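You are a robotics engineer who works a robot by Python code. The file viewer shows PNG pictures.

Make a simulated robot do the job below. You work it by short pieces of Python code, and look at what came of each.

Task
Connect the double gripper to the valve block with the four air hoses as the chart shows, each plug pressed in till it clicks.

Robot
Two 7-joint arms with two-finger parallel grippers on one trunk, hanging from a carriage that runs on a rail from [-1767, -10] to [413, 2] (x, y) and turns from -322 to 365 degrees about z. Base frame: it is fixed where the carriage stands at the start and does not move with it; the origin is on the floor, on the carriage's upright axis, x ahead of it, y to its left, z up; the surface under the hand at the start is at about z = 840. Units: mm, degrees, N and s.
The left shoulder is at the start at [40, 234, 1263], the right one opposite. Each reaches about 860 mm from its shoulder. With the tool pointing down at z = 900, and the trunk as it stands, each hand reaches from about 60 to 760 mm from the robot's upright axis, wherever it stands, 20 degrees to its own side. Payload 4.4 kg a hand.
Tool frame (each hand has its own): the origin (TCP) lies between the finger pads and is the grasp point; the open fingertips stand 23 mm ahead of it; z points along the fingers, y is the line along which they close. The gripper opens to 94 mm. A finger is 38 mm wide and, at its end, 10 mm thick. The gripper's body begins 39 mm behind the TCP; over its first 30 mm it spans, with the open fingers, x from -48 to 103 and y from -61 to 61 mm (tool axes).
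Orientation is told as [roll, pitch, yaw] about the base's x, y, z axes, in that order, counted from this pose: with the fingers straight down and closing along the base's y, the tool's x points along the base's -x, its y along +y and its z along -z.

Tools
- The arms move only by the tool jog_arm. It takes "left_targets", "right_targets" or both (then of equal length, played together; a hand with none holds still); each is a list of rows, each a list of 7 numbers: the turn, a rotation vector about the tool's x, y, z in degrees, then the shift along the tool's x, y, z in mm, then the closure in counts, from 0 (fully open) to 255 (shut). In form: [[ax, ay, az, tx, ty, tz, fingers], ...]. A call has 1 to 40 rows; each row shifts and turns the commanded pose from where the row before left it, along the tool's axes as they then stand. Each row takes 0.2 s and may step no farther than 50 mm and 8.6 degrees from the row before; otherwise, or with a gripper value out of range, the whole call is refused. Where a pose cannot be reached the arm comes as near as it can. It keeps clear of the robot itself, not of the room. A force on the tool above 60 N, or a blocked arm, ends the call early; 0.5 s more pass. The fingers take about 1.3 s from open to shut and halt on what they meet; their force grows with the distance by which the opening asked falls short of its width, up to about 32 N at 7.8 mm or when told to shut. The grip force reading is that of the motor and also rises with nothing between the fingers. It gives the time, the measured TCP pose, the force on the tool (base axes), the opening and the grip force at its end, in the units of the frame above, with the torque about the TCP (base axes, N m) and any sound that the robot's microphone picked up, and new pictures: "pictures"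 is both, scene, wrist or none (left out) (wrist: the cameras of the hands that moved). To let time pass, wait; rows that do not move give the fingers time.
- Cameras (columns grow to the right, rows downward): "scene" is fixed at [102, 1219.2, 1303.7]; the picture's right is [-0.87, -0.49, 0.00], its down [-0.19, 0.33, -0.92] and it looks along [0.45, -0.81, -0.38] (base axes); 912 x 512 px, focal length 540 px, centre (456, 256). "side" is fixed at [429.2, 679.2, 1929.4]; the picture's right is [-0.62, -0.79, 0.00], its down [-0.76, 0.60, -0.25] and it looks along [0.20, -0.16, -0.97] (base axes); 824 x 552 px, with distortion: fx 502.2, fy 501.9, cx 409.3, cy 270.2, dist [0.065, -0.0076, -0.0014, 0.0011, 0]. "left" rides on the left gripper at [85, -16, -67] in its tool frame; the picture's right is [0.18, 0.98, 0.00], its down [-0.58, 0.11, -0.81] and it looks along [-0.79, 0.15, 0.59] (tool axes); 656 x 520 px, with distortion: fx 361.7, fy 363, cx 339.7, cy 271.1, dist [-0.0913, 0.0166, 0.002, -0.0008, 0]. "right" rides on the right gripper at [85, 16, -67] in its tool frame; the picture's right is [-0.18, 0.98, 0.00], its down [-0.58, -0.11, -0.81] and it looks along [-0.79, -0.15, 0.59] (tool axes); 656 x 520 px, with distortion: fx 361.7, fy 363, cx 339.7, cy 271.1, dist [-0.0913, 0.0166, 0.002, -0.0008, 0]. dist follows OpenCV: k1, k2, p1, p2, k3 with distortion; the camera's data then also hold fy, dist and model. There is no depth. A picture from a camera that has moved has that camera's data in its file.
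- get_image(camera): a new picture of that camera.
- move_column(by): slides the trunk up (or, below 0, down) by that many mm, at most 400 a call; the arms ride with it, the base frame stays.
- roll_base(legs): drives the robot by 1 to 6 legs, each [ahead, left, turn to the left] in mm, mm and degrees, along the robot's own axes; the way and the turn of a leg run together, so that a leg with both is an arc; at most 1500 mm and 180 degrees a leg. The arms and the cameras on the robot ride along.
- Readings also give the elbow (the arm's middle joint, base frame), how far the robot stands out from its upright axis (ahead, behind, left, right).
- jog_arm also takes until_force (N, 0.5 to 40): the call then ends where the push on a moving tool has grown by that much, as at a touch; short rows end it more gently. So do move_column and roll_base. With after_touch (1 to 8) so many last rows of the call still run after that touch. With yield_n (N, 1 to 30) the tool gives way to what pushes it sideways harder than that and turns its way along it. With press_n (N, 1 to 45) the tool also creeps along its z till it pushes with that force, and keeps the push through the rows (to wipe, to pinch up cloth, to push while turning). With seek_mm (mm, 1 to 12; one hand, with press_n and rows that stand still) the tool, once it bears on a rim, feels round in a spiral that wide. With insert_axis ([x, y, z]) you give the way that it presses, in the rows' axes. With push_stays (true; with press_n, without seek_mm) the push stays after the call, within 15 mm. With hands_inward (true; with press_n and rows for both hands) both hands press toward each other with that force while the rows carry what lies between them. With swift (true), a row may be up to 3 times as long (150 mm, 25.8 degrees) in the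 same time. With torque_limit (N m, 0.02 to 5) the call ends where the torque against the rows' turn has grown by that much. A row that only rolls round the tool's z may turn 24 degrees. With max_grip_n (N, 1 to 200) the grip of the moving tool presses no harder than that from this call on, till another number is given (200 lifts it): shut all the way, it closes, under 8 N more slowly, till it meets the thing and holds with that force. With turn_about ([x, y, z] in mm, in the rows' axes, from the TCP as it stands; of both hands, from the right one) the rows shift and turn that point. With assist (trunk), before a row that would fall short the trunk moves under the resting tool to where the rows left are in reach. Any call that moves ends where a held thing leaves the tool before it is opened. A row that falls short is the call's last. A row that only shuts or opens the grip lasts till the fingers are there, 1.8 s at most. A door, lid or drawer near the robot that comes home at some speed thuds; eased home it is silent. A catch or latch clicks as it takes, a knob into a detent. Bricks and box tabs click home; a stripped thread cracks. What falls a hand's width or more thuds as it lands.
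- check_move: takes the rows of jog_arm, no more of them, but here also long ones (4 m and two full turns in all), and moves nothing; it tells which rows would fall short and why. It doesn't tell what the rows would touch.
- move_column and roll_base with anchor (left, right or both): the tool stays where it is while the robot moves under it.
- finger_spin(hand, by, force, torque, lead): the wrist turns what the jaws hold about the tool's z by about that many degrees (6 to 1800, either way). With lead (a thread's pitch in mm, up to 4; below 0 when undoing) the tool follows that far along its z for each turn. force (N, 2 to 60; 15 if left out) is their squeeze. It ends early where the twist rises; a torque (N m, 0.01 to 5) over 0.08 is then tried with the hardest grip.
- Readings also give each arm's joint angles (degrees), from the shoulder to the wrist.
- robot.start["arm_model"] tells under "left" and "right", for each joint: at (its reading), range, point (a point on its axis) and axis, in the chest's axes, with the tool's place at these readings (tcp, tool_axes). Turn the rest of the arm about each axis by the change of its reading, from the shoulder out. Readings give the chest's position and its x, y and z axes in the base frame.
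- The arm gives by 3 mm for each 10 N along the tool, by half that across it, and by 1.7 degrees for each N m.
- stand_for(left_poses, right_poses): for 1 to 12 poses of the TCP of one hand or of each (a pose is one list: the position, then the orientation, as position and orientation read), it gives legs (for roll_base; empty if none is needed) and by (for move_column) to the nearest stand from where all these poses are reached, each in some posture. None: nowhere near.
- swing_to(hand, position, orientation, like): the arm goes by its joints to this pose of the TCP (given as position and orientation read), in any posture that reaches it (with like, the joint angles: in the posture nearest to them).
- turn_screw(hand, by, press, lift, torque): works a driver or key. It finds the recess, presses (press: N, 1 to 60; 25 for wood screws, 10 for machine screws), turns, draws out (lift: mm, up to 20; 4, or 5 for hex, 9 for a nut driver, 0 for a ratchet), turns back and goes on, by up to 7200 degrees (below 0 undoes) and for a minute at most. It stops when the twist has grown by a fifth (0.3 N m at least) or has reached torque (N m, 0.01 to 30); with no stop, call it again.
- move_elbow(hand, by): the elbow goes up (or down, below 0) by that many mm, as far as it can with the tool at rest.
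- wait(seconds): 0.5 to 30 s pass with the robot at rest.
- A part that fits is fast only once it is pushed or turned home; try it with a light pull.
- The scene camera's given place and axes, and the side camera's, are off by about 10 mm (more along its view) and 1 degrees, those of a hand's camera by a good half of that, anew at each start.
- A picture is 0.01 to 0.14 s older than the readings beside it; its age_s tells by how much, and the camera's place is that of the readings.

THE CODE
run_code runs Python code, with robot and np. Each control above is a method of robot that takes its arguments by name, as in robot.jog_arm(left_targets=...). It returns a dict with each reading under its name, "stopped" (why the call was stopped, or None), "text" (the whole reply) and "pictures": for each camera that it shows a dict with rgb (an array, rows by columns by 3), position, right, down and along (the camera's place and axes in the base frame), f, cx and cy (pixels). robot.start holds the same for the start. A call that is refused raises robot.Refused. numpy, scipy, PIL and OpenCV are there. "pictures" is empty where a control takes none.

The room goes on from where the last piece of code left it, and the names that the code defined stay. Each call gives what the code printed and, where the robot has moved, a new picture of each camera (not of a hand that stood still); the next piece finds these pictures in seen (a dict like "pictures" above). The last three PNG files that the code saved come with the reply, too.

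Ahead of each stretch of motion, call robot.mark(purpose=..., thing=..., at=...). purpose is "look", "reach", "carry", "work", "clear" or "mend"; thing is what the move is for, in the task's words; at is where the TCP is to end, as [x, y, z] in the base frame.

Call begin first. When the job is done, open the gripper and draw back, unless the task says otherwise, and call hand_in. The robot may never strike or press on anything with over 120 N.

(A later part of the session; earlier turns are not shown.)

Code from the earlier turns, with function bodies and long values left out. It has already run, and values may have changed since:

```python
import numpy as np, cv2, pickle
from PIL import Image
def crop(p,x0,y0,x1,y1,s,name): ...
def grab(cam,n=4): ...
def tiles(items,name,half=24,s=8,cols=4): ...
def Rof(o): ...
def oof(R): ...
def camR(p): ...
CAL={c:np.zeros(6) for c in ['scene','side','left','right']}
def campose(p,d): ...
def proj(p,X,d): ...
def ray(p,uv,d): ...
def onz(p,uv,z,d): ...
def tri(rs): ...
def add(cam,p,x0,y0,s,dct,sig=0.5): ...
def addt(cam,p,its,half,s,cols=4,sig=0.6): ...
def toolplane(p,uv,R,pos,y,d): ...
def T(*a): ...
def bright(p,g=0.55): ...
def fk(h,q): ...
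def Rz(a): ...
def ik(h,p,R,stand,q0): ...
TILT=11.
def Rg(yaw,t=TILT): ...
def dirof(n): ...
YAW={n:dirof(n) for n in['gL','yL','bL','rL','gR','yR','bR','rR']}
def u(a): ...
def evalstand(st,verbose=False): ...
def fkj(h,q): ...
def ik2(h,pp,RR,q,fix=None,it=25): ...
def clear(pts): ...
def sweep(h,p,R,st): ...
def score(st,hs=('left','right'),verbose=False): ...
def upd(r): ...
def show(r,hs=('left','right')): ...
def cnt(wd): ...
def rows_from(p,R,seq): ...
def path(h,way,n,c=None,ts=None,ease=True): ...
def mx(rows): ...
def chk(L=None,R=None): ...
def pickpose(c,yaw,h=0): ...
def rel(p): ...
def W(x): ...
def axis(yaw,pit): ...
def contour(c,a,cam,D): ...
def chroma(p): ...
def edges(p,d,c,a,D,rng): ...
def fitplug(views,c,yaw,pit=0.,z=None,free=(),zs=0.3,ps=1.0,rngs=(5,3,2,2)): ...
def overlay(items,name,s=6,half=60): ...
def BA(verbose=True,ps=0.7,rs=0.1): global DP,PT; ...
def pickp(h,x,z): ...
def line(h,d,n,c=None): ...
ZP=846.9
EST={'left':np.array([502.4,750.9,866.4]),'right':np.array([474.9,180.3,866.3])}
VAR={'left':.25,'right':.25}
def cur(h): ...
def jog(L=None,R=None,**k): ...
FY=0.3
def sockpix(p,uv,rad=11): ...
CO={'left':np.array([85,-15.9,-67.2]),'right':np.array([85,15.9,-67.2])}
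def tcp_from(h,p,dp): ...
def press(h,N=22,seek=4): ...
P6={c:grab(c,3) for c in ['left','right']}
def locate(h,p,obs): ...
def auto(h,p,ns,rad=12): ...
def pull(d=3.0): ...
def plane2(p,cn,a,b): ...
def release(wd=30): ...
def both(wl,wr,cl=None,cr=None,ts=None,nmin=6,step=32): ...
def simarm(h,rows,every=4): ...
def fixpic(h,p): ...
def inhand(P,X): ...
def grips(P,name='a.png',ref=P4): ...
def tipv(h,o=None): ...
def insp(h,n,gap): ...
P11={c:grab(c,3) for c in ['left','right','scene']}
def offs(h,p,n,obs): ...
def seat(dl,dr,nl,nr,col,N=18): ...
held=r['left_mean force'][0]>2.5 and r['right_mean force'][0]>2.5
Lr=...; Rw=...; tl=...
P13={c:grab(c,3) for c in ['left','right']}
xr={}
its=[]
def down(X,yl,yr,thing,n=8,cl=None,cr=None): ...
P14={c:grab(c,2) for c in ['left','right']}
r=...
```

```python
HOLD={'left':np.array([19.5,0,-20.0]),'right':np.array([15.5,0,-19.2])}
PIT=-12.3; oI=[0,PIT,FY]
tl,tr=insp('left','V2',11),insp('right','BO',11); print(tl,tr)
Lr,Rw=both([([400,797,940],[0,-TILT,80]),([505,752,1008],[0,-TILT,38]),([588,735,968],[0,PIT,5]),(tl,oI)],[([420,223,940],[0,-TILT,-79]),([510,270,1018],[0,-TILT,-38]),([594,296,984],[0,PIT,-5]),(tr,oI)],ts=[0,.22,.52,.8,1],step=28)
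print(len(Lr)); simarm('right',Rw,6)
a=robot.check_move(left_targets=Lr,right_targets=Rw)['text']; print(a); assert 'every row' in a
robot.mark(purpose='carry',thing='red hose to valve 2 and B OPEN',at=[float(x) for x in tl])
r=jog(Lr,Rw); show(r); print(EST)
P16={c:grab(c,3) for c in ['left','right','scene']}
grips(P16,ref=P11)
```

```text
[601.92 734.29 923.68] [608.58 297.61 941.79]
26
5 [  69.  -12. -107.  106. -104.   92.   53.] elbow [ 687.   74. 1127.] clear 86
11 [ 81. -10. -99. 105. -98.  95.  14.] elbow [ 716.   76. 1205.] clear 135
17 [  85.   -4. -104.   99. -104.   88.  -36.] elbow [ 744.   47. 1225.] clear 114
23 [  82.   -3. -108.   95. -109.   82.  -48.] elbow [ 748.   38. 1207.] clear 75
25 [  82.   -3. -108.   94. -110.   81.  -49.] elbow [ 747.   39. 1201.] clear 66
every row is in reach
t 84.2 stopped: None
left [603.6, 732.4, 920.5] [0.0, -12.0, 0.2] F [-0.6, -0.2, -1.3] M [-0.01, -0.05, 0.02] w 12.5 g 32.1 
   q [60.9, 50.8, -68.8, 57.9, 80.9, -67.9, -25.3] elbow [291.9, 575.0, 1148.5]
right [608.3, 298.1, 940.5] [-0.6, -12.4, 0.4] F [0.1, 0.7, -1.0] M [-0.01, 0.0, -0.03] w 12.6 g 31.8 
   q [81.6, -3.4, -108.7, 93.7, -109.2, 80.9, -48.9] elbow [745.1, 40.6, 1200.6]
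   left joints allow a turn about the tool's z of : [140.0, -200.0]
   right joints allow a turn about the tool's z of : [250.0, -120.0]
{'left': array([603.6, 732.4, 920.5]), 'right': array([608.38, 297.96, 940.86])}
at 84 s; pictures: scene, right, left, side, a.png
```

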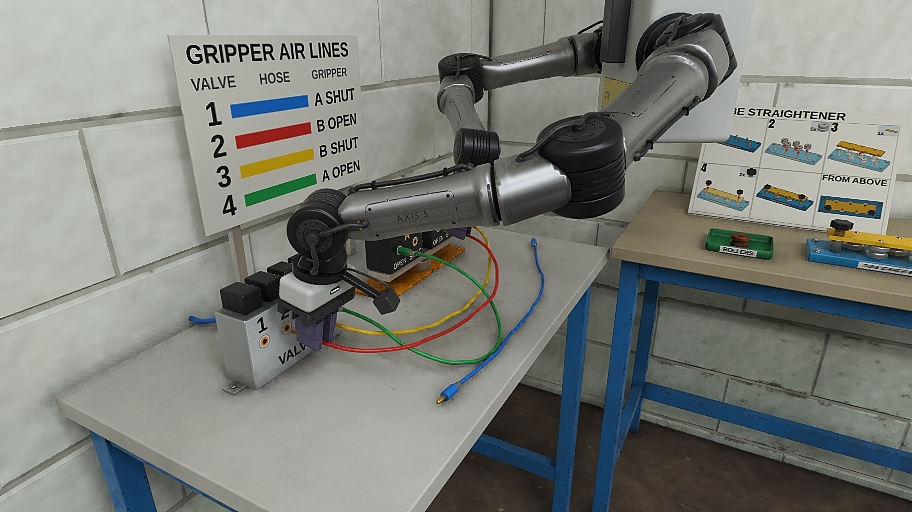

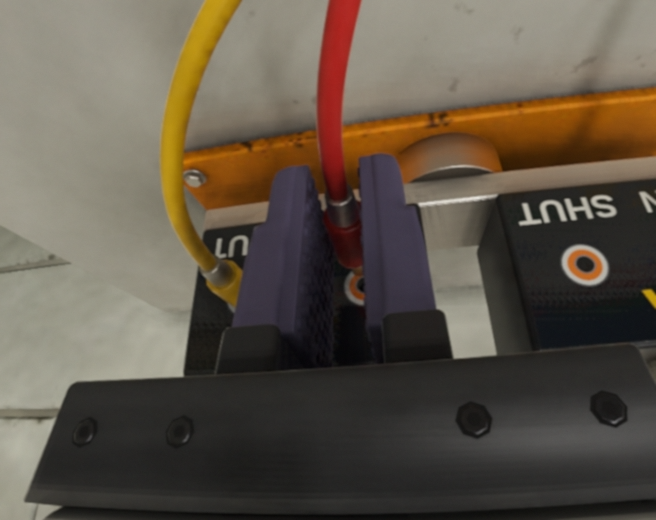

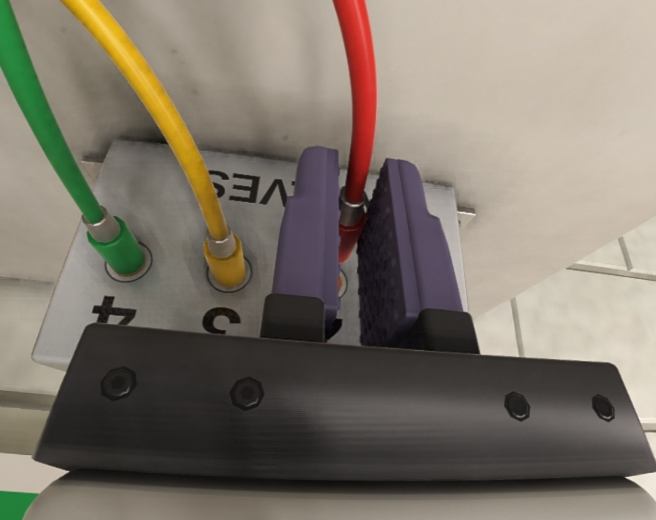

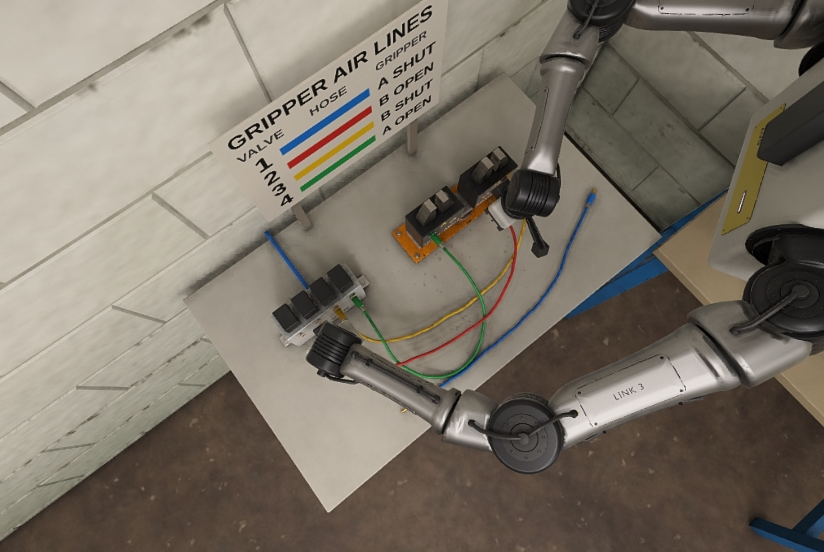

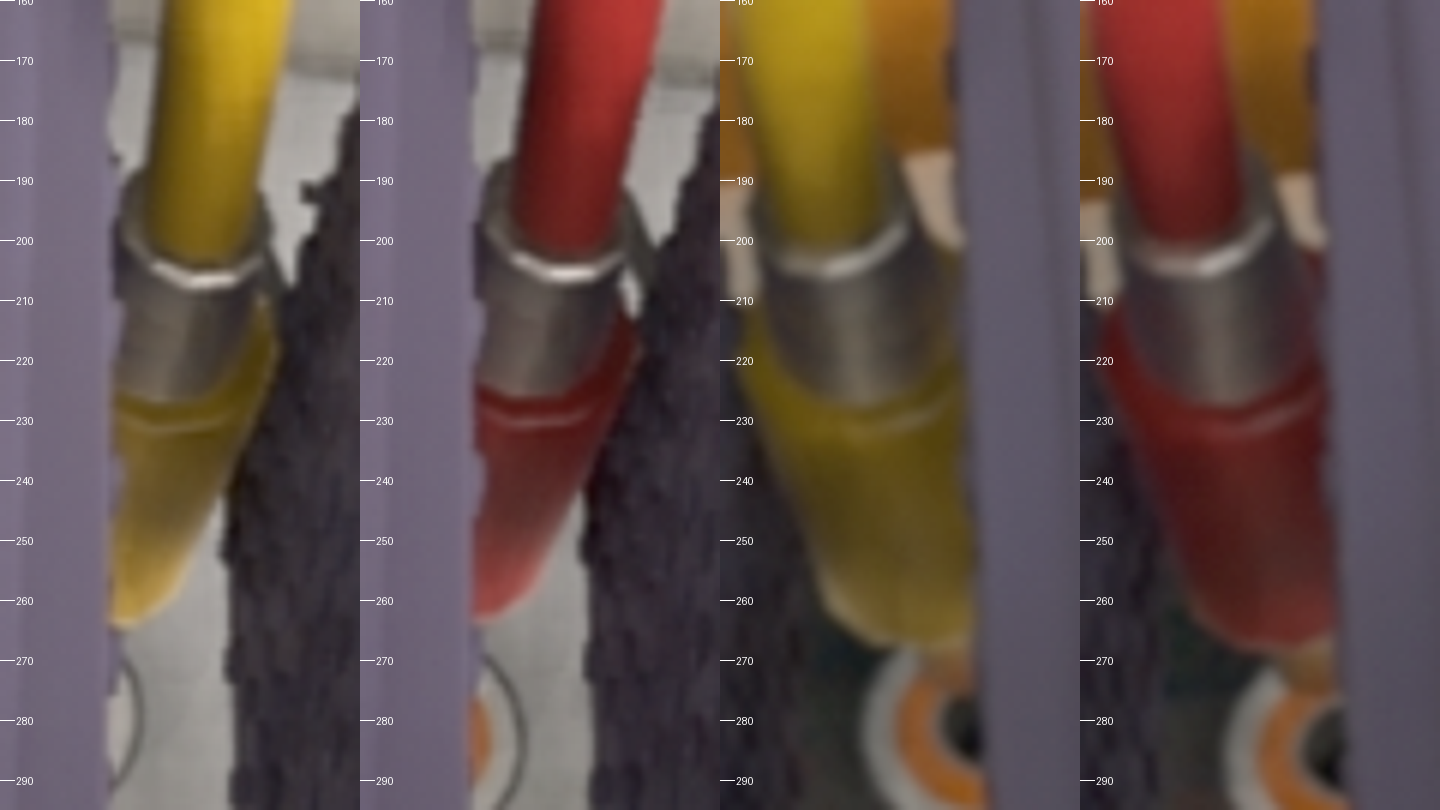

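```python
o={'V2':((327.1,283.3),1.0),'V3':((229.3,273.8),1.2),'V4':((128.3,261.3),1.5)}; dl=offs('left',P16['left'],'V2',o)
o=auto('right',P16['right'],['AS'],15); o['BO']=((363.8,285.5),1.0); o['bFR']=((194.5,178),1.5); dr=offs('right',P16['right'],'BO',o)
assert np.abs(dl[1:]).max()<4.5 and np.abs(dr[1:]).max()<4 and 7<dl[0]<14 and 7<dr[0]<14
ok=seat(dl,dr,('V2','valve 2'),('BO','B OPEN'),'red'); print(ok)
```

```text
left TCP [604.07 733.62 920.17] res 0.7 socket-tip [8.95 0.81 3.75]
right TCP [609.2  297.74 940.1 ] res 0.6 socket-tip [10.35  0.14  1.61]
t 89.6 stopped: stopped in row 3 (left hand): it sank and bears again, or is held from two sides; the commanded pose is now the measured one
left [628.1, 735.2, 926.0] [-0.1, -9.2, 0.2] F [-4.6, -1.2, -1.5] M [0.01, 0.17, 0.06] w 12.6 g 32.2 
   q [64.9, 45.2, -71.3, 49.8, 80.8, -70.9, -27.1] elbow [327.9, 568.3, 1154.7]
   left_mean force : [-6.11, -0.08, 0.9]
   right_mean force : [0.03, 0.19, -0.25]
   left joints allow a turn about the tool's z of : [140.0, -200.0]
   the left tool went since the first touch : [11.7, 0.4, 1.2]
   heard : snap
   stopped in row 3 (left hand) : it sank and bears again, or is held from two sides; the commanded pose is now the measured one
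 wanted [628.92 734.43 923.68]
t 94.3 stopped: stopped in row 3 (right hand): it sank and bears again, or is held from two sides; the commanded pose is now the measured one
left [628.0, 735.2, 925.9] [-0.2, -9.5, 0.1] F [-2.1, 0.2, -1.2] M [-0.01, 0.1, -0.01] w 12.6 g 32.0 
   q [64.8, 45.2, -71.2, 49.8, 80.9, -70.7, -27.2] elbow [331.5, 568.3, 1152.9]
right [635.2, 299.2, 944.0] [-0.5, -9.5, 0.6] F [-3.6, 0.8, -1.3] M [0.01, 0.0, -0.01] w 12.6 g 32.3 
   q [81.9, -0.5, -107.5, 91.7, -106.9, 78.9, -54.7] elbow [757.6, 27.7, 1203.8]
   left_mean force : [-2.05, 0.11, -2.16]
   right_mean force : [-6.18, 0.71, 1.14]
   right joints allow a turn about the tool's z of : [250.0, -120.0]
   the right tool went since the first touch : [11.5, 0.0, 1.7]
   heard : snap
   stopped in row 3 (right hand) : it sank and bears again, or is held from two sides; the commanded pose is now the measured one
 wanted [635.58 297.75 941.79]
True
at 94 s; pictures: scene, right, left, side
```

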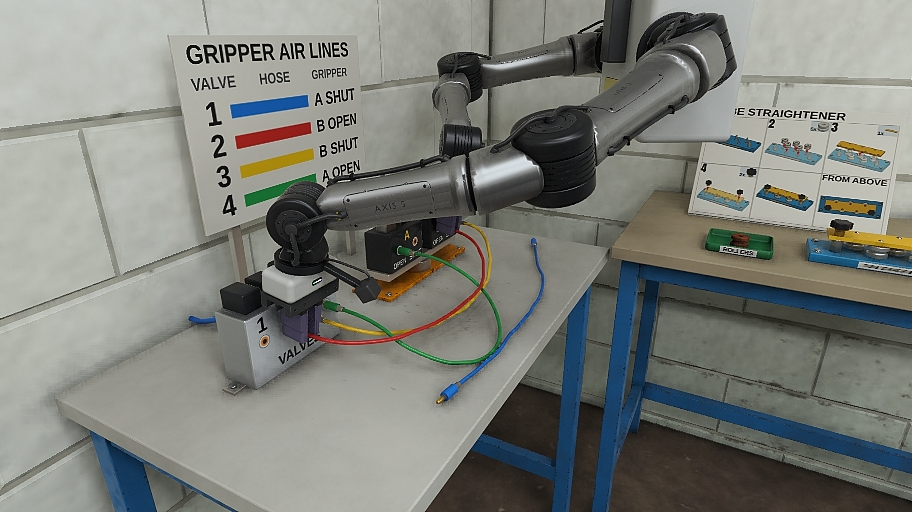

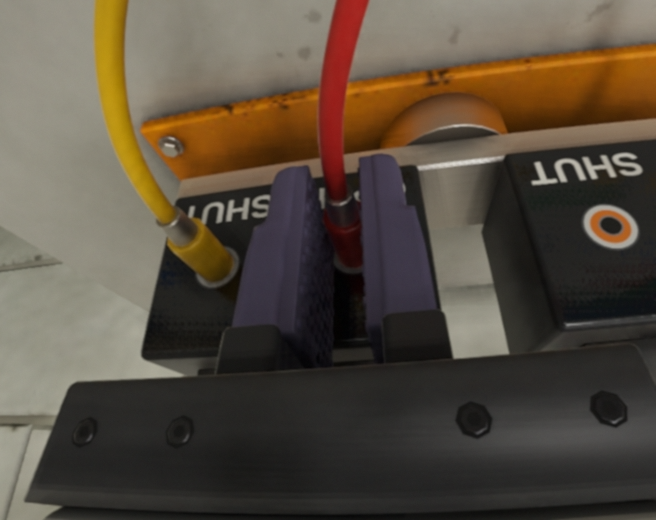

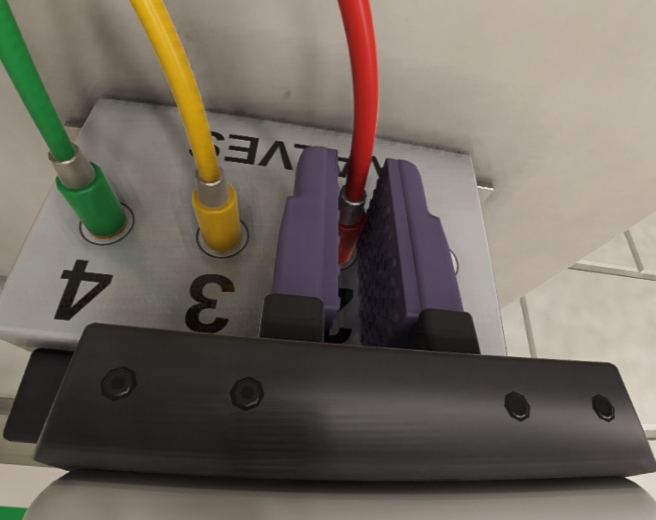

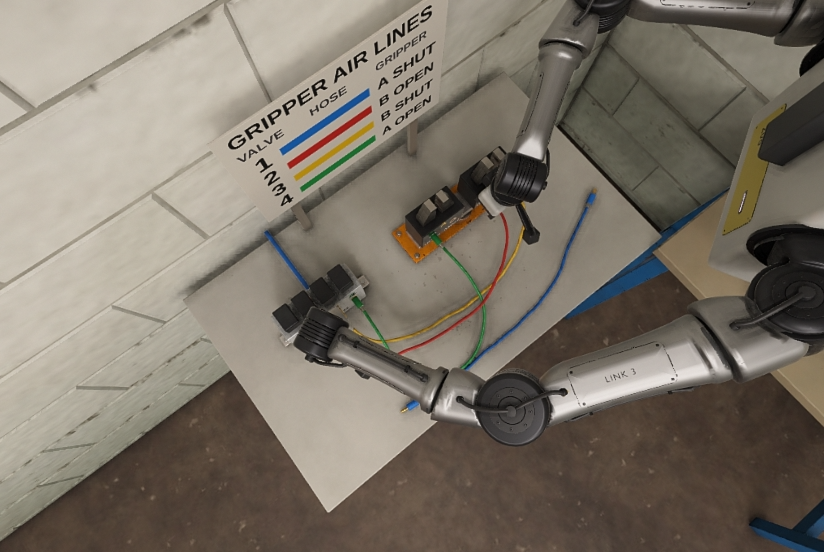

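```python
robot.mark(purpose='work',thing='red plugs: light pull',at=[float(x) for x in EST['left']-[6,0,0]])
r=pull(6.5)
held=r['left_mean force'][0]>2.5 and r['right_mean force'][0]>2.5; print(held)
if held:
    robot.mark(purpose='clear',thing='red plugs',at=[610.,735.,968.])
    r=release(28); print(r['left_width'],r['right_width'],r['left_position'],r['right_position'],r.get('heard'))
    for h in EST: EST[h]=np.array(r[h+'_position'])-[3,0,-1]; VAR[h]=4
P17={c:grab(c,3) for c in ['scene','side']}
xb={}; its=[]
for h,cn,c0,t0,vs in[('left','scene',(450.5,392),(437.5,402.5),['scene']),('right','side',(591,199),(595,190),['side'])]:
    c=onz(P17[cn],c0,ZP,CAL[cn]); t=onz(P17[cn],t0,ZP,CAL[cn]); y=np.degrees(np.arctan2(*(t-c)[1::-1]))
    xb[h],D,e,m=fitplug([(v,P17[v]) for v in vs],c,y,z=ZP,rngs=(2,2,1.5)); print(h,c,y,xb[h],e,m); its.append((cn,P17[cn],xb[h],D))
overlay(its,'a.png',s=12,half=30)
```

```text
t 95.3 stopped: None
left [627.8, 735.2, 925.6] [-0.2, -9.8, 0.2] F [4.5, 0.3, -1.4] M [0.03, 0.06, 0.05] w 12.6 g 31.6 
   q [64.4, 45.8, -71.0, 50.7, 80.9, -70.4, -27.1] elbow [328.1, 570.6, 1154.2]
right [635.0, 299.4, 943.7] [-0.4, -10.0, 0.3] F [5.4, 0.8, -0.5] M [0.0, -0.06, 0.0] w 12.6 g 31.7 
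   q [81.8, -0.8, -107.6, 91.8, -107.3, 79.1, -53.8] elbow [755.9, 28.3, 1201.2]
   left_mean force : [3.25, 0.13, -2.23]
   right_mean force : [4.11, 0.81, -0.61]
   left joints allow a turn about the tool's z of : [140.0, -200.0]
   right joints allow a turn about the tool's z of : [250.0, -120.0]
True
27.6 27.6 [627.9, 735.1, 925.6] [634.9, 299.3, 943.6] None
left [415.86 685.95 846.9 ] 81.89339608049492 [416.56 686.25 846.88  82.57  -1.01] 0.3936011195188263 41
right [526.75  89.03 846.9 ] -63.97642781617039 [525.22  90.32 846.9  -62.86   0.54] 0.34375815469127247 41
at 97 s; pictures: scene, right, left, side, a.png
```

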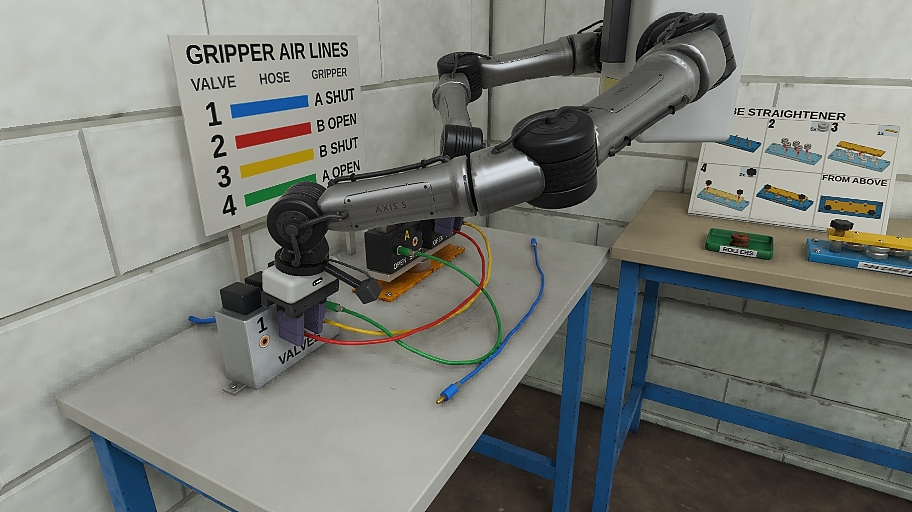

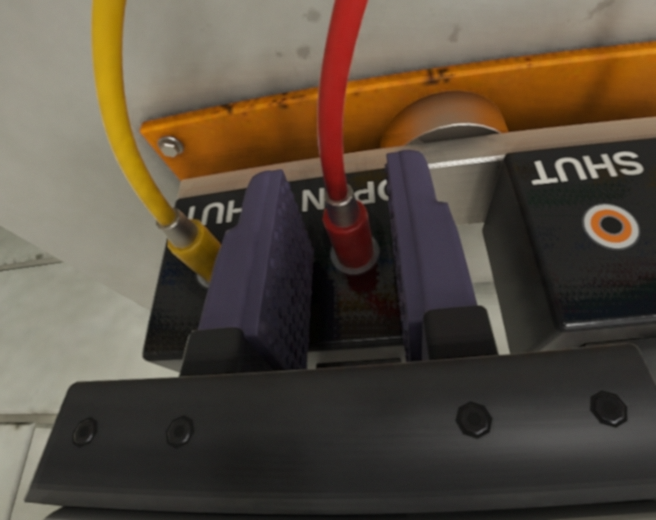

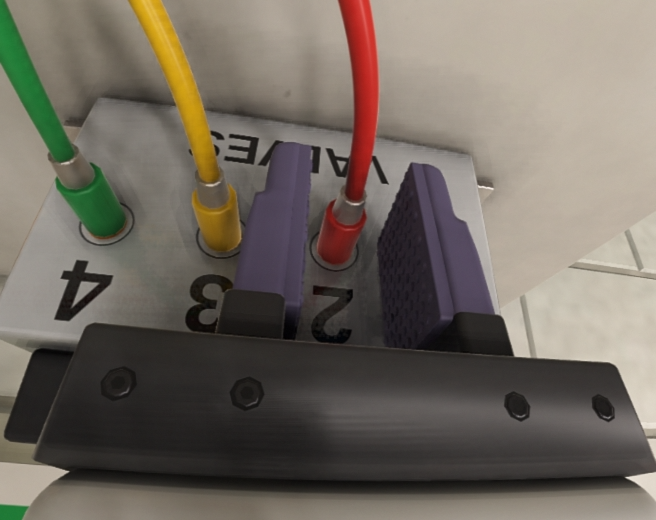

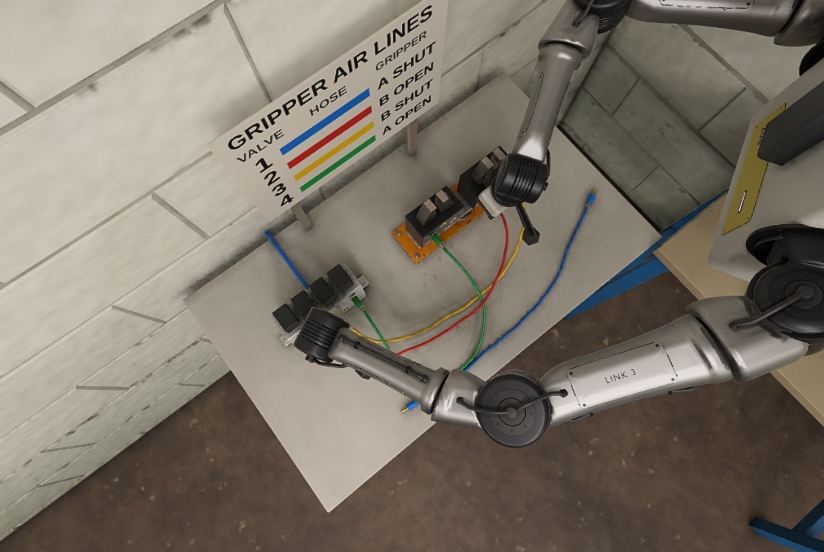

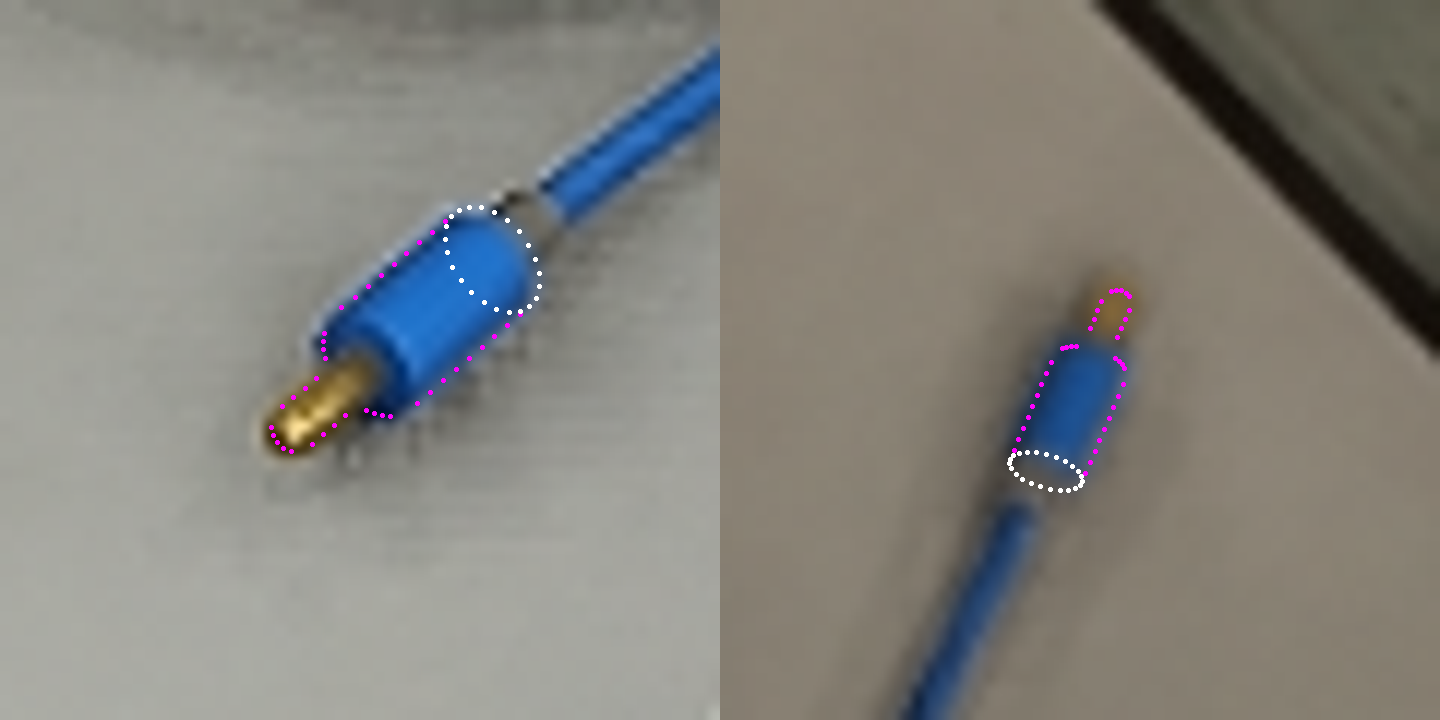

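```python
Lq=grab('left',4)
crop(bright(Lq,.75),40,140,390,290,5,'a.png')
im=Image.new('RGB',(1600,800))
im.paste(Image.fromarray(bright(P11['left'],.75)['rgb']).crop((185,210,265,290)).resize((800,800),Image.BICUBIC),(0,0))
im.paste(Image.fromarray(bright(P16['left'],.75)['rgb']).crop((187,214,267,294)).resize((800,800),Image.BICUBIC),(800,0)); im.save('b.png')
crop(P17['scene'],290,290,360,340,14,'c.png')
```

```text
at 97 s; pictures: a.png, b.png, c.png
```

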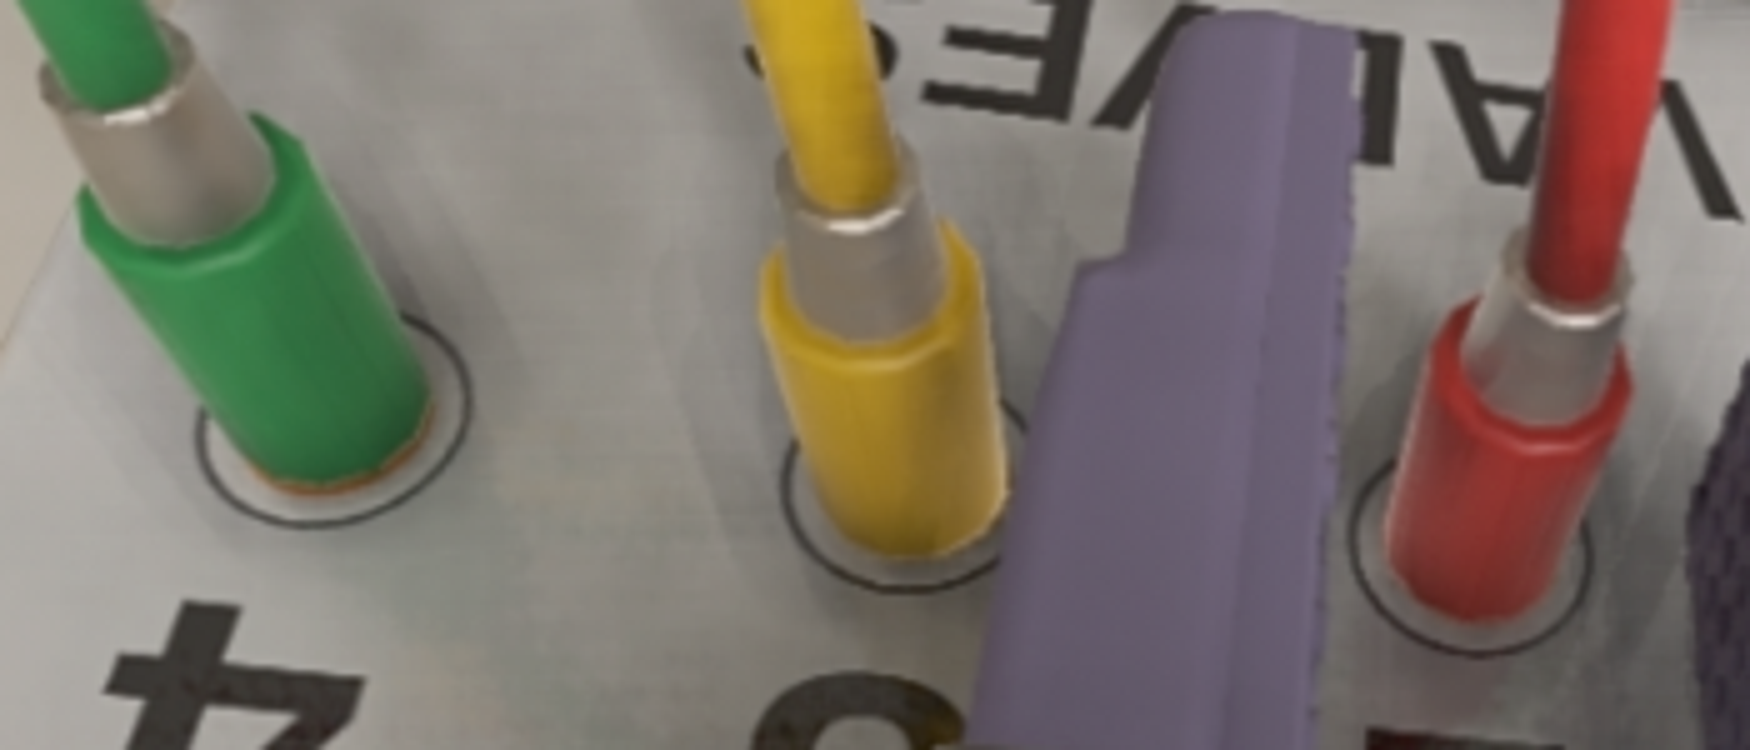

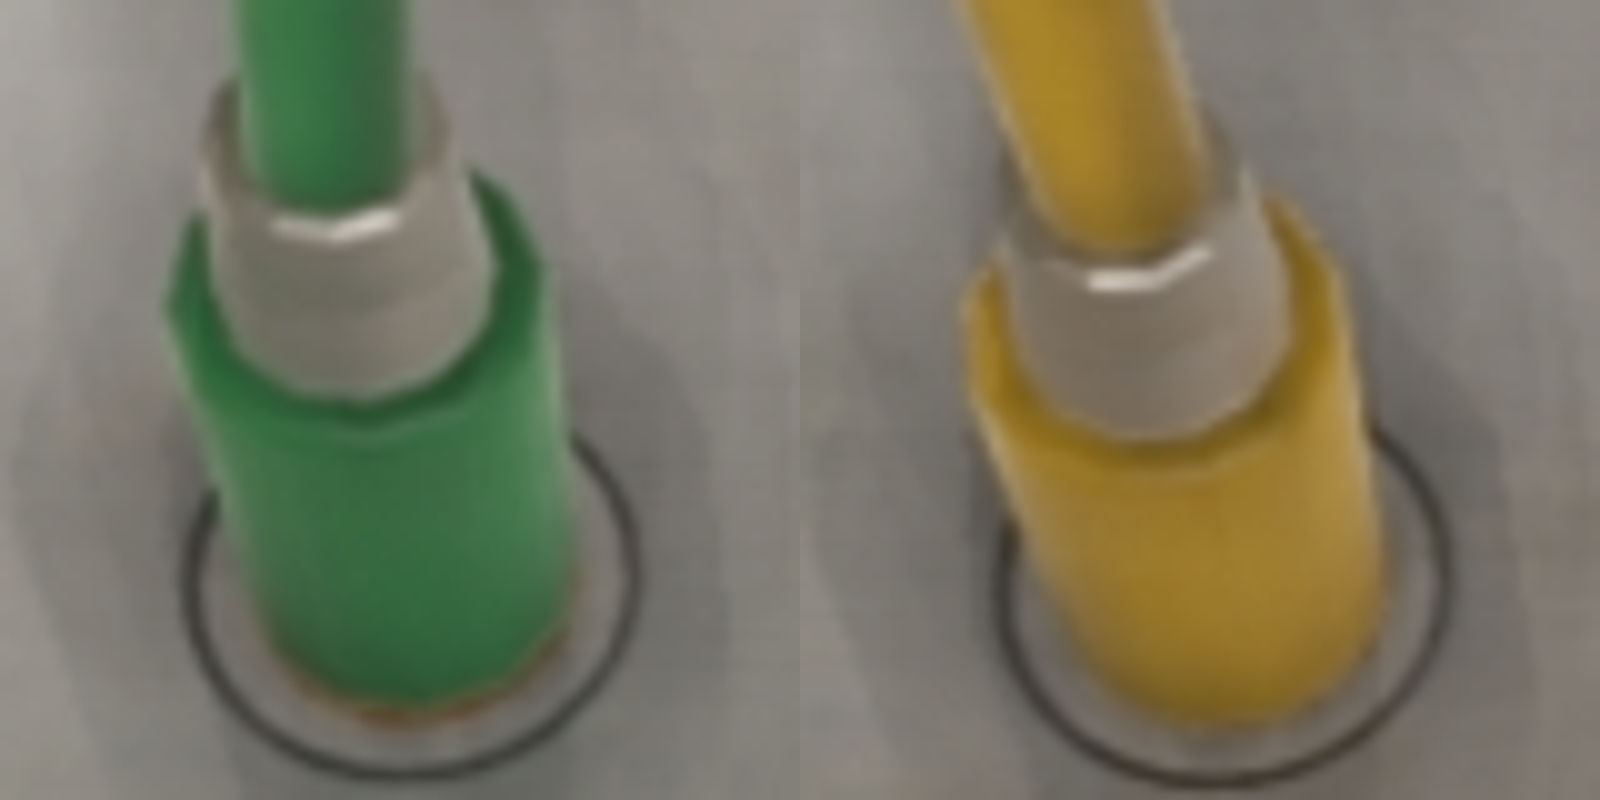

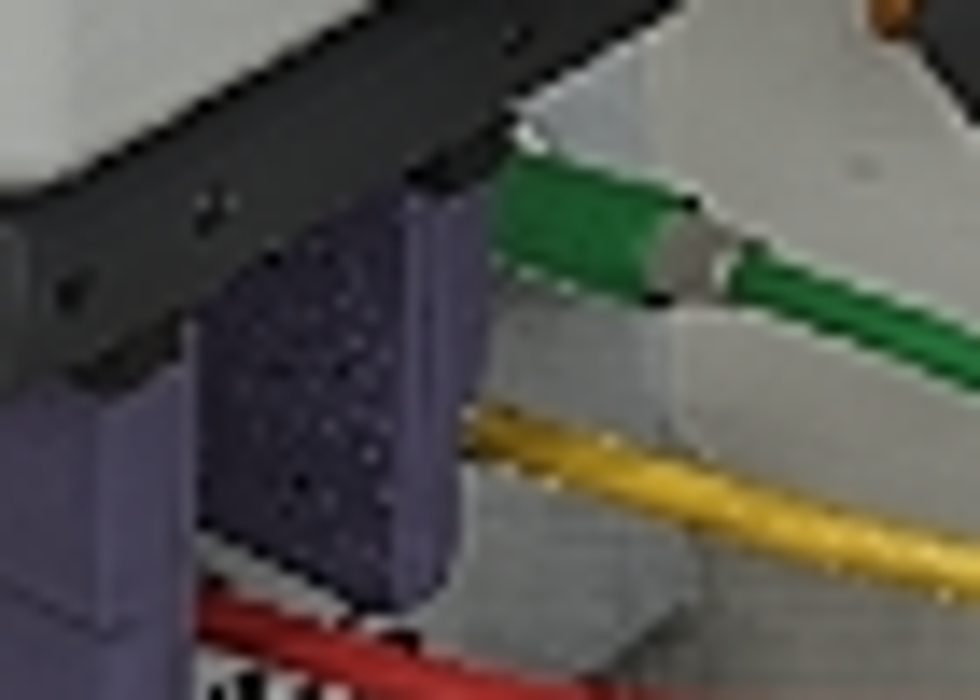

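```python
def prof(p,u0,v0,v1,lab):
    print(lab); 
    for v in range(v0,v1): print('  ',v,p['rgb'][v,u0-1:u0+2].mean(0).round(0))
prof(P11['left'],226,277,290,'green as first neighbour')
prof(P16['left'],229,282,295,'yellow as first neighbour')
prof(Lq,221,247,261,'yellow now'); prof(Lq,335,260,274,'red now')
crop(bright(grab('right',3),.6),150,190,400,300,7,'a.png')
```

```text
green as first neighbour
   277 [26. 64. 32.]
   278 [26. 60. 30.]
   279 [30. 57. 28.]
   280 [46. 56. 30.]
   281 [62. 56. 34.]
   282 [70. 59. 43.]
   283 [79. 72. 61.]
   284 [79. 76. 68.]
   285 [81. 80. 73.]
   286 [67. 67. 60.]
   287 [42. 43. 36.]
   288 [63. 65. 59.]
   289 [80. 82. 75.]
yellow as first neighbour
   282 [106.  76.  18.]
   283 [101.  72.  17.]
   284 [96. 69. 17.]
   285 [91. 67. 24.]
   286 [83. 63. 32.]
   287 [77. 63. 44.]
   288 [74. 65. 54.]
   289 [78. 70. 62.]
   290 [80. 73. 65.]
   291 [58. 51. 44.]
   292 [42. 36. 28.]
   293 [78. 72. 63.]
   294 [84. 77. 68.]
yellow now
   247 [80. 57. 11.]
   248 [75. 54. 10.]
   249 [72. 51. 10.]
   250 [69. 50. 15.]
   251 [73. 57. 31.]
   252 [61. 49. 33.]
   253 [57. 50. 40.]
   254 [58. 52. 45.]
   255 [62. 57. 51.]
   256 [66. 61. 55.]
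   257 [35. 31. 24.]
   258 [35. 30. 24.]
   259 [67. 62. 55.]
   260 [69. 64. 56.]
red now
   260 [79. 22. 19.]
   261 [78. 21. 18.]
   262 [75. 22. 19.]
   263 [72. 27. 22.]
   264 [72. 38. 33.]
   265 [70. 49. 44.]
   266 [66. 54. 50.]
   267 [65. 55. 52.]
   268 [67. 59. 56.]
   269 [69. 61. 59.]
   270 [36. 27. 26.]
   271 [38. 29. 27.]
   272 [63. 53. 52.]
   273 [65. 55. 53.]
at 97 s; pictures: a.png
```

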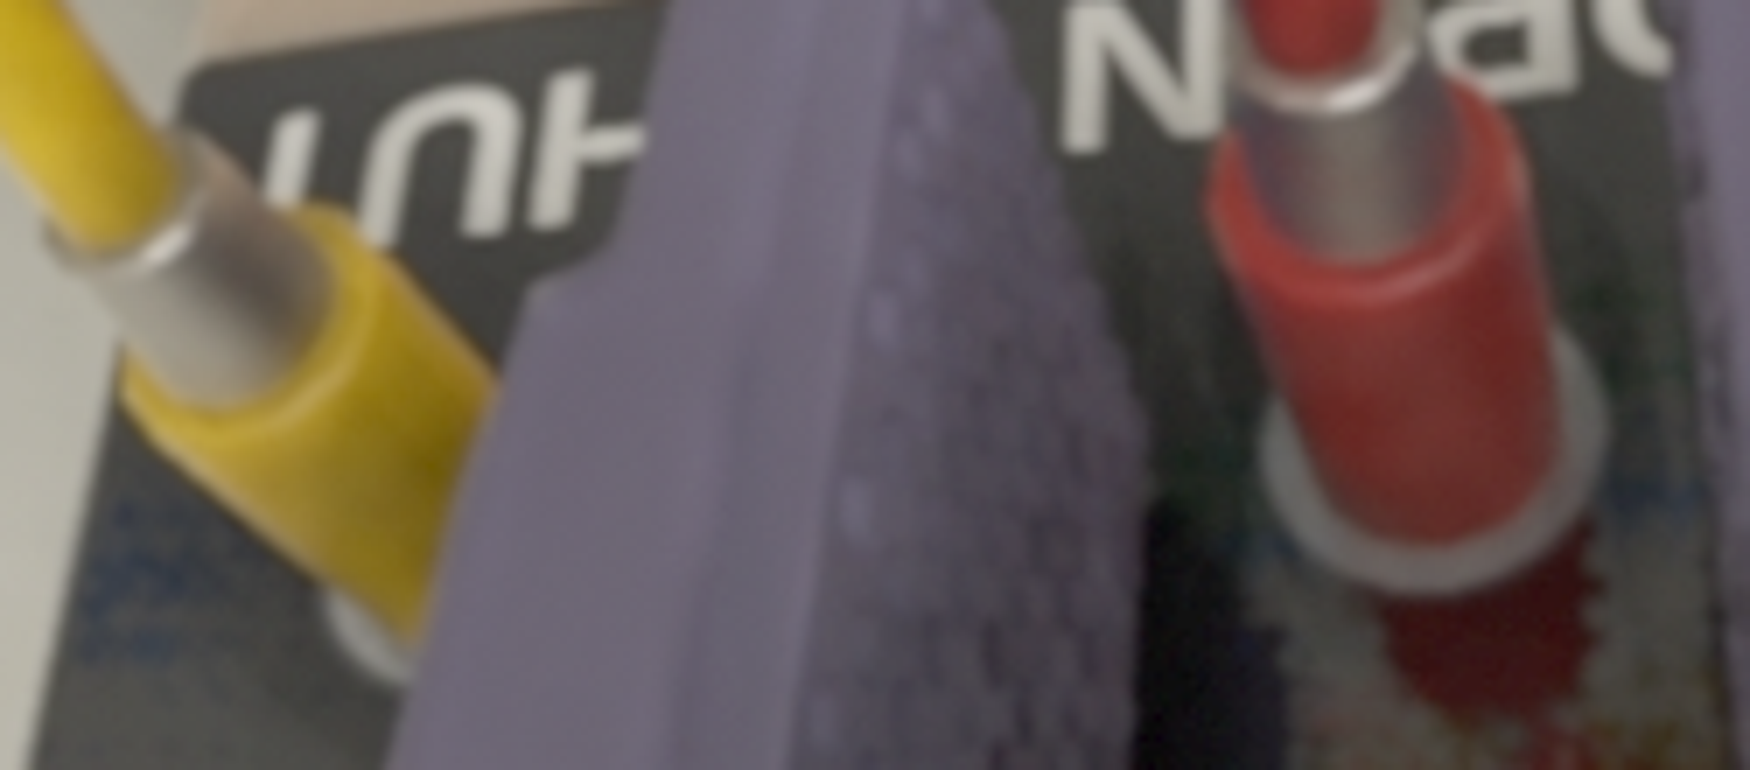

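```python
tl=np.array([626.5,650.6,922.8]); tr=pickp('right',xb['right'],937)
Lr,Rw=both([([616,733,955],[0,-12,0.3]),([614,656,956],[0,-12.3,0.3]),([622,650.7,934],[0,-12.3,0.3]),(tl,[0,-12.3,0.3])],[([615,296,985],[0,-TILT,-3]),([560,190,992],[0,-TILT,-35]),([526,115,955],[0,-TILT,-58]),(tr,[0,-TILT,xb['right'][3]])],cnt(28),cnt(34),ts=[0,.27,.6,.83,1],nmin=16)
print(len(Lr)); simarm('right',Rw,5)
a=robot.check_move(left_targets=Lr,right_targets=Rw)['text']; print(a); assert 'every row' in a
robot.mark(purpose='mend',thing='green plug in valve 4',at=[float(x) for x in tl])
r=jog(Lr,Rw); show(r); print(EST)
P18={c:grab(c,3) for c in ['left','right']}
print(locate('left',P18['left'],auto('left',P18['left'],['V1'],14)))
im=Image.new('RGB',(1600,900))
im.paste(Image.fromarray(bright(Lq,.7)['rgb']).crop((290,180,380,281)).resize((800,900),Image.BICUBIC),(0,0))
im.paste(Image.fromarray(bright(P18['left'],.7)['rgb']).crop((290,180,380,281)).resize((800,900),Image.BICUBIC),(800,0)); im.save('a.png')
```

```text
19
4 [  85.   -1. -105.   96. -105.   83.  -49.] elbow [ 758.   31. 1225.] clear 93
9 [  84.    4. -104.  114. -104.   90.  -11.] elbow [ 773.    5. 1217.] clear 92
14 [  75.    9. -108.  129. -109.   93.   31.] elbow [ 781.  -35. 1161.] clear 84
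18 [  73.   10. -110.  129. -111.   93.   35.] elbow [ 778.  -41. 1145.] clear 87
every row is in reach
t 101.2 stopped: None
left [625.4, 649.9, 922.2] [-0.1, -12.1, 0.4] F [-0.5, 0.3, 0.3] M [0.02, 0.0, -0.03] w 27.6 g 0.0 
   q [59.9, 52.4, -72.1, 75.3, 75.7, -67.3, -7.8] elbow [280.6, 575.2, 1149.5]
right [519.0, 101.3, 937.8] [0.0, -11.0, -62.6] F [-0.5, -0.2, 0.1] M [-0.02, -0.01, 0.01] w 33.8 g 0.1 
   q [72.5, 10.2, -109.7, 129.1, -111.5, 93.0, 35.0] elbow [778.0, -41.8, 1148.2]
   left joints allow a turn about the tool's z of : [160.0, -180.0]
   right joints allow a turn about the tool's z of : [140.0, -220.0]
{'left': array([625.52, 649.97, 922.26]), 'right': array([518.94, 101.53, 937.72])}
(array([627.06, 651.16, 921.62]), np.float64(0.46891443778359637))
at 101 s; pictures: scene, right, left, side, a.png
```

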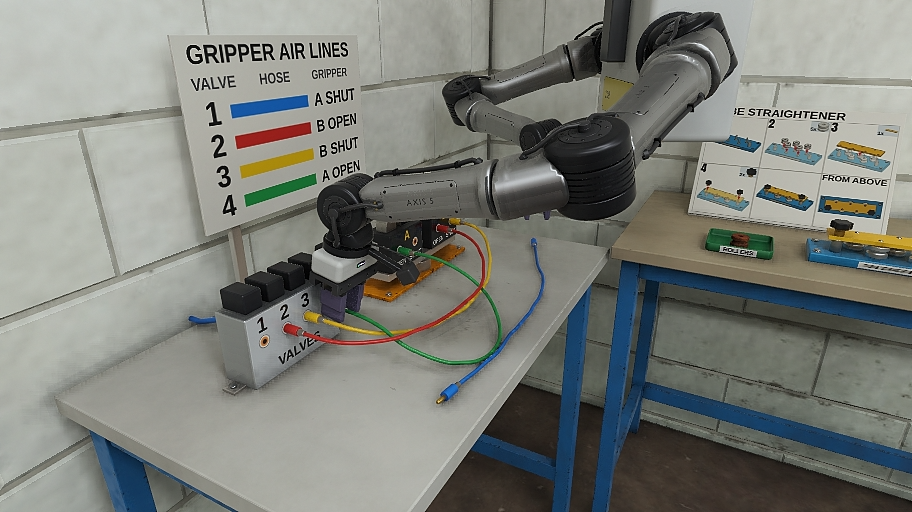

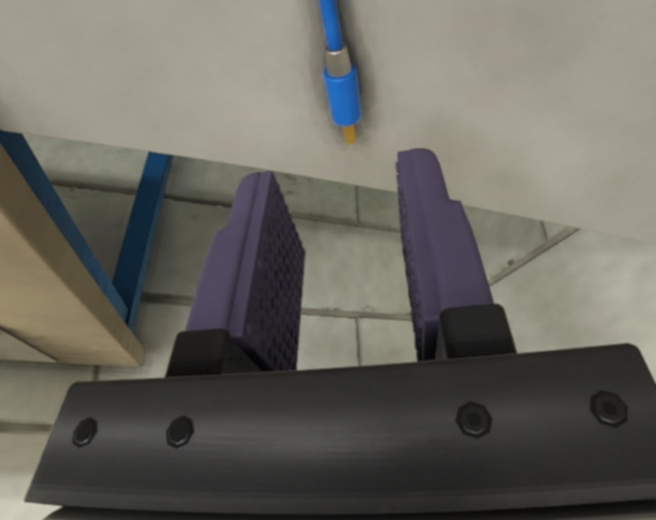

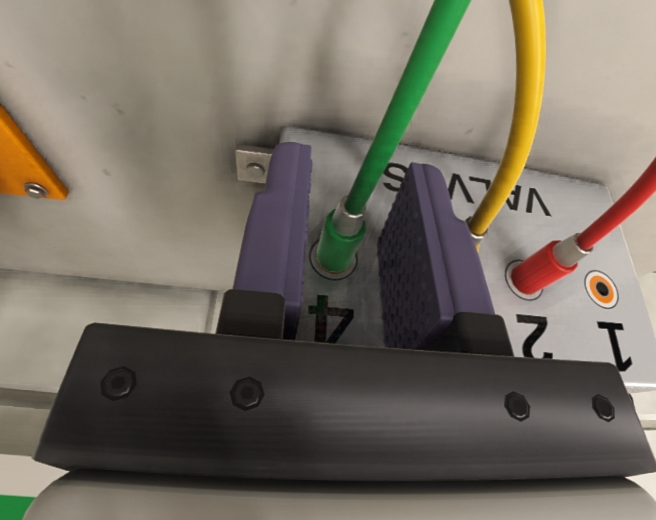

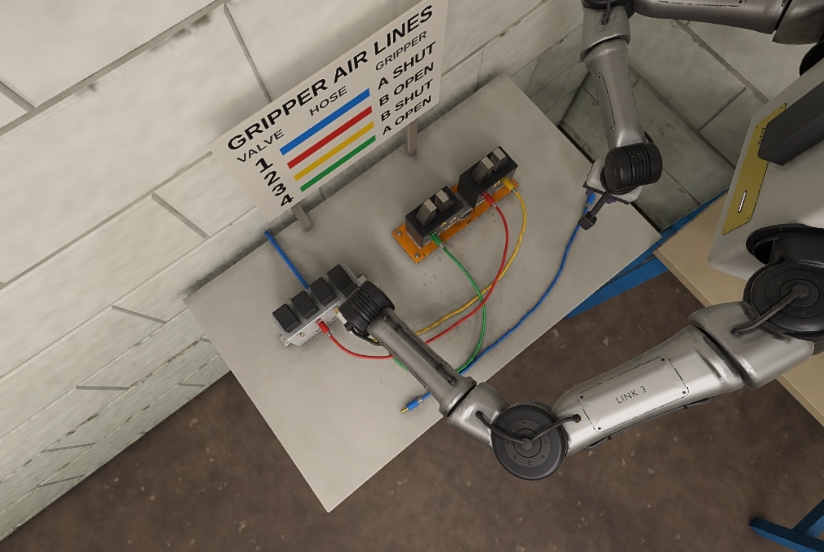

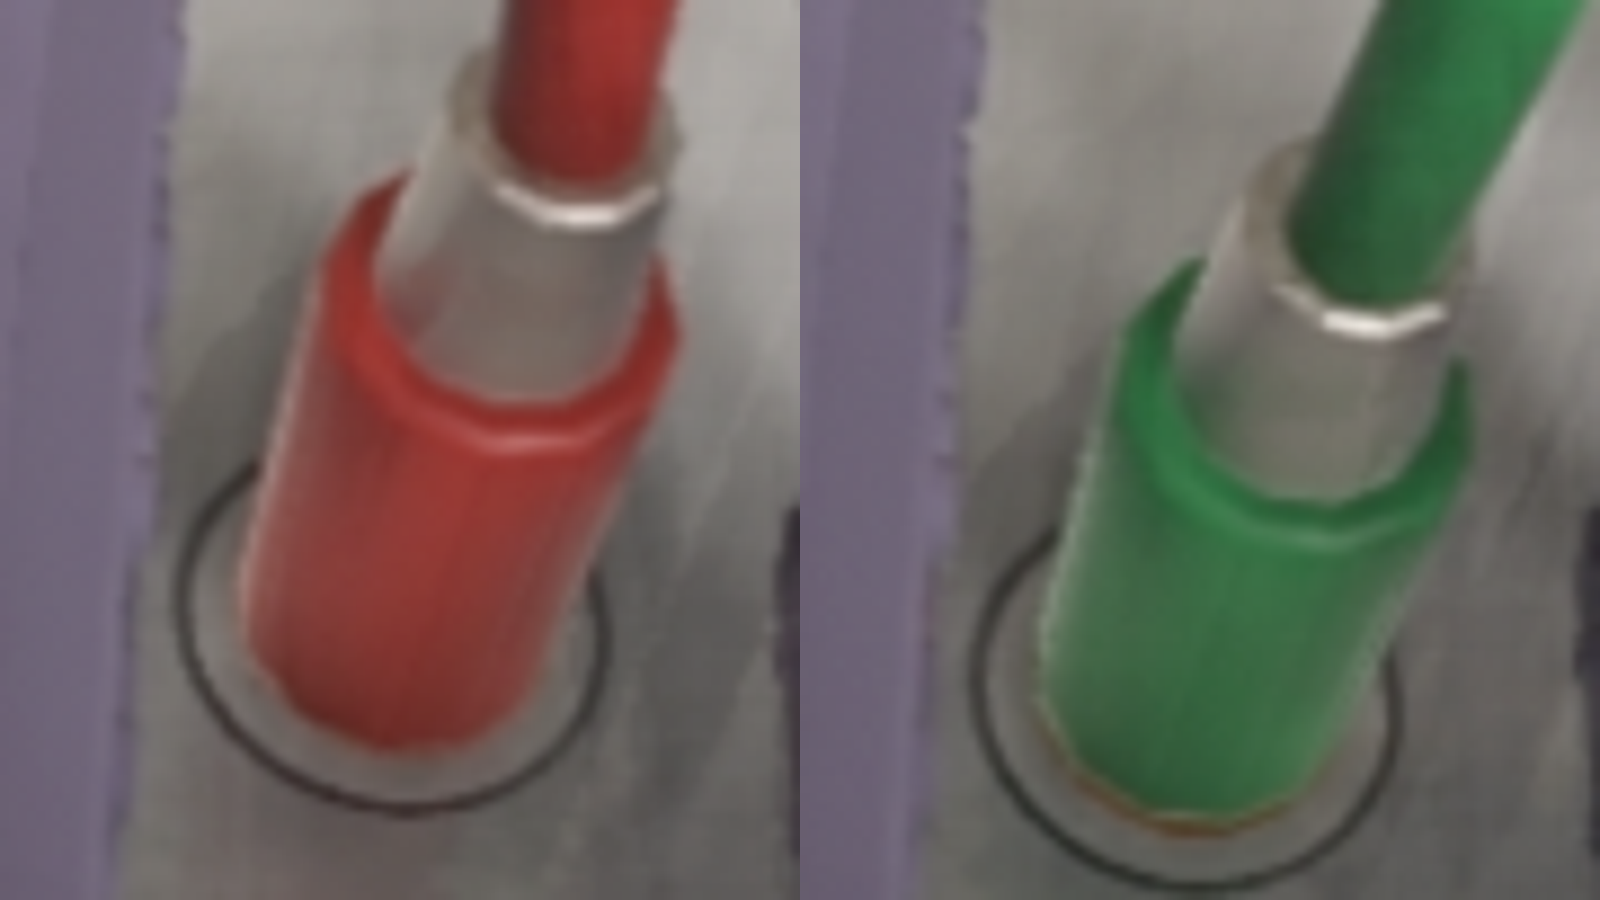

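```python
robot.mark(purpose='work',thing='green plug fully home in valve 4',at=[628.,650.6,922.5])
r=jog([[0,0,0,0,0,0,255.]]); print(r['left_width'],r['left_wrist_force'])
r=jog(line('left',u(FY)*12,8),until_force=15); show(r,['left'])
P19=grab('left',3)
im=Image.new('RGB',(1600,900))
im.paste(Image.fromarray(bright(P6['left'],.6)['rgb']).crop((310,200,390,290)).resize((800,900),Image.BICUBIC),(0,0))
im.paste(Image.fromarray(bright(P19,.6)['rgb']).crop((310,200,390,290)).resize((800,900),Image.BICUBIC),(800,0)); im.save('a.png')
```

```text
12.7 [0.5, 0.5, 0.3]
t 104.2 stopped: stopped in row 7 (left hand): the force on the tool changed by as much as was asked; the commanded pose now lies on the row's line, as far along as the tool got
left [626.7, 649.8, 921.2] [-0.2, -11.3, 0.4] F [-5.7, 1.5, -0.6] M [0.07, 0.19, -0.01] w 12.7 g 32.1 
   q [60.2, 51.8, -71.9, 74.5, 75.8, -68.3, -8.0] elbow [285.4, 577.6, 1150.8]
   left joints allow a turn about the tool's z of : [160.0, -180.0]
   stopped in row 7 (left hand) : the force on the tool changed by as much as was asked; the commanded pose now lies on the row's line, as far along as the tool got
at 104 s; pictures: scene, left, side, a.png
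```

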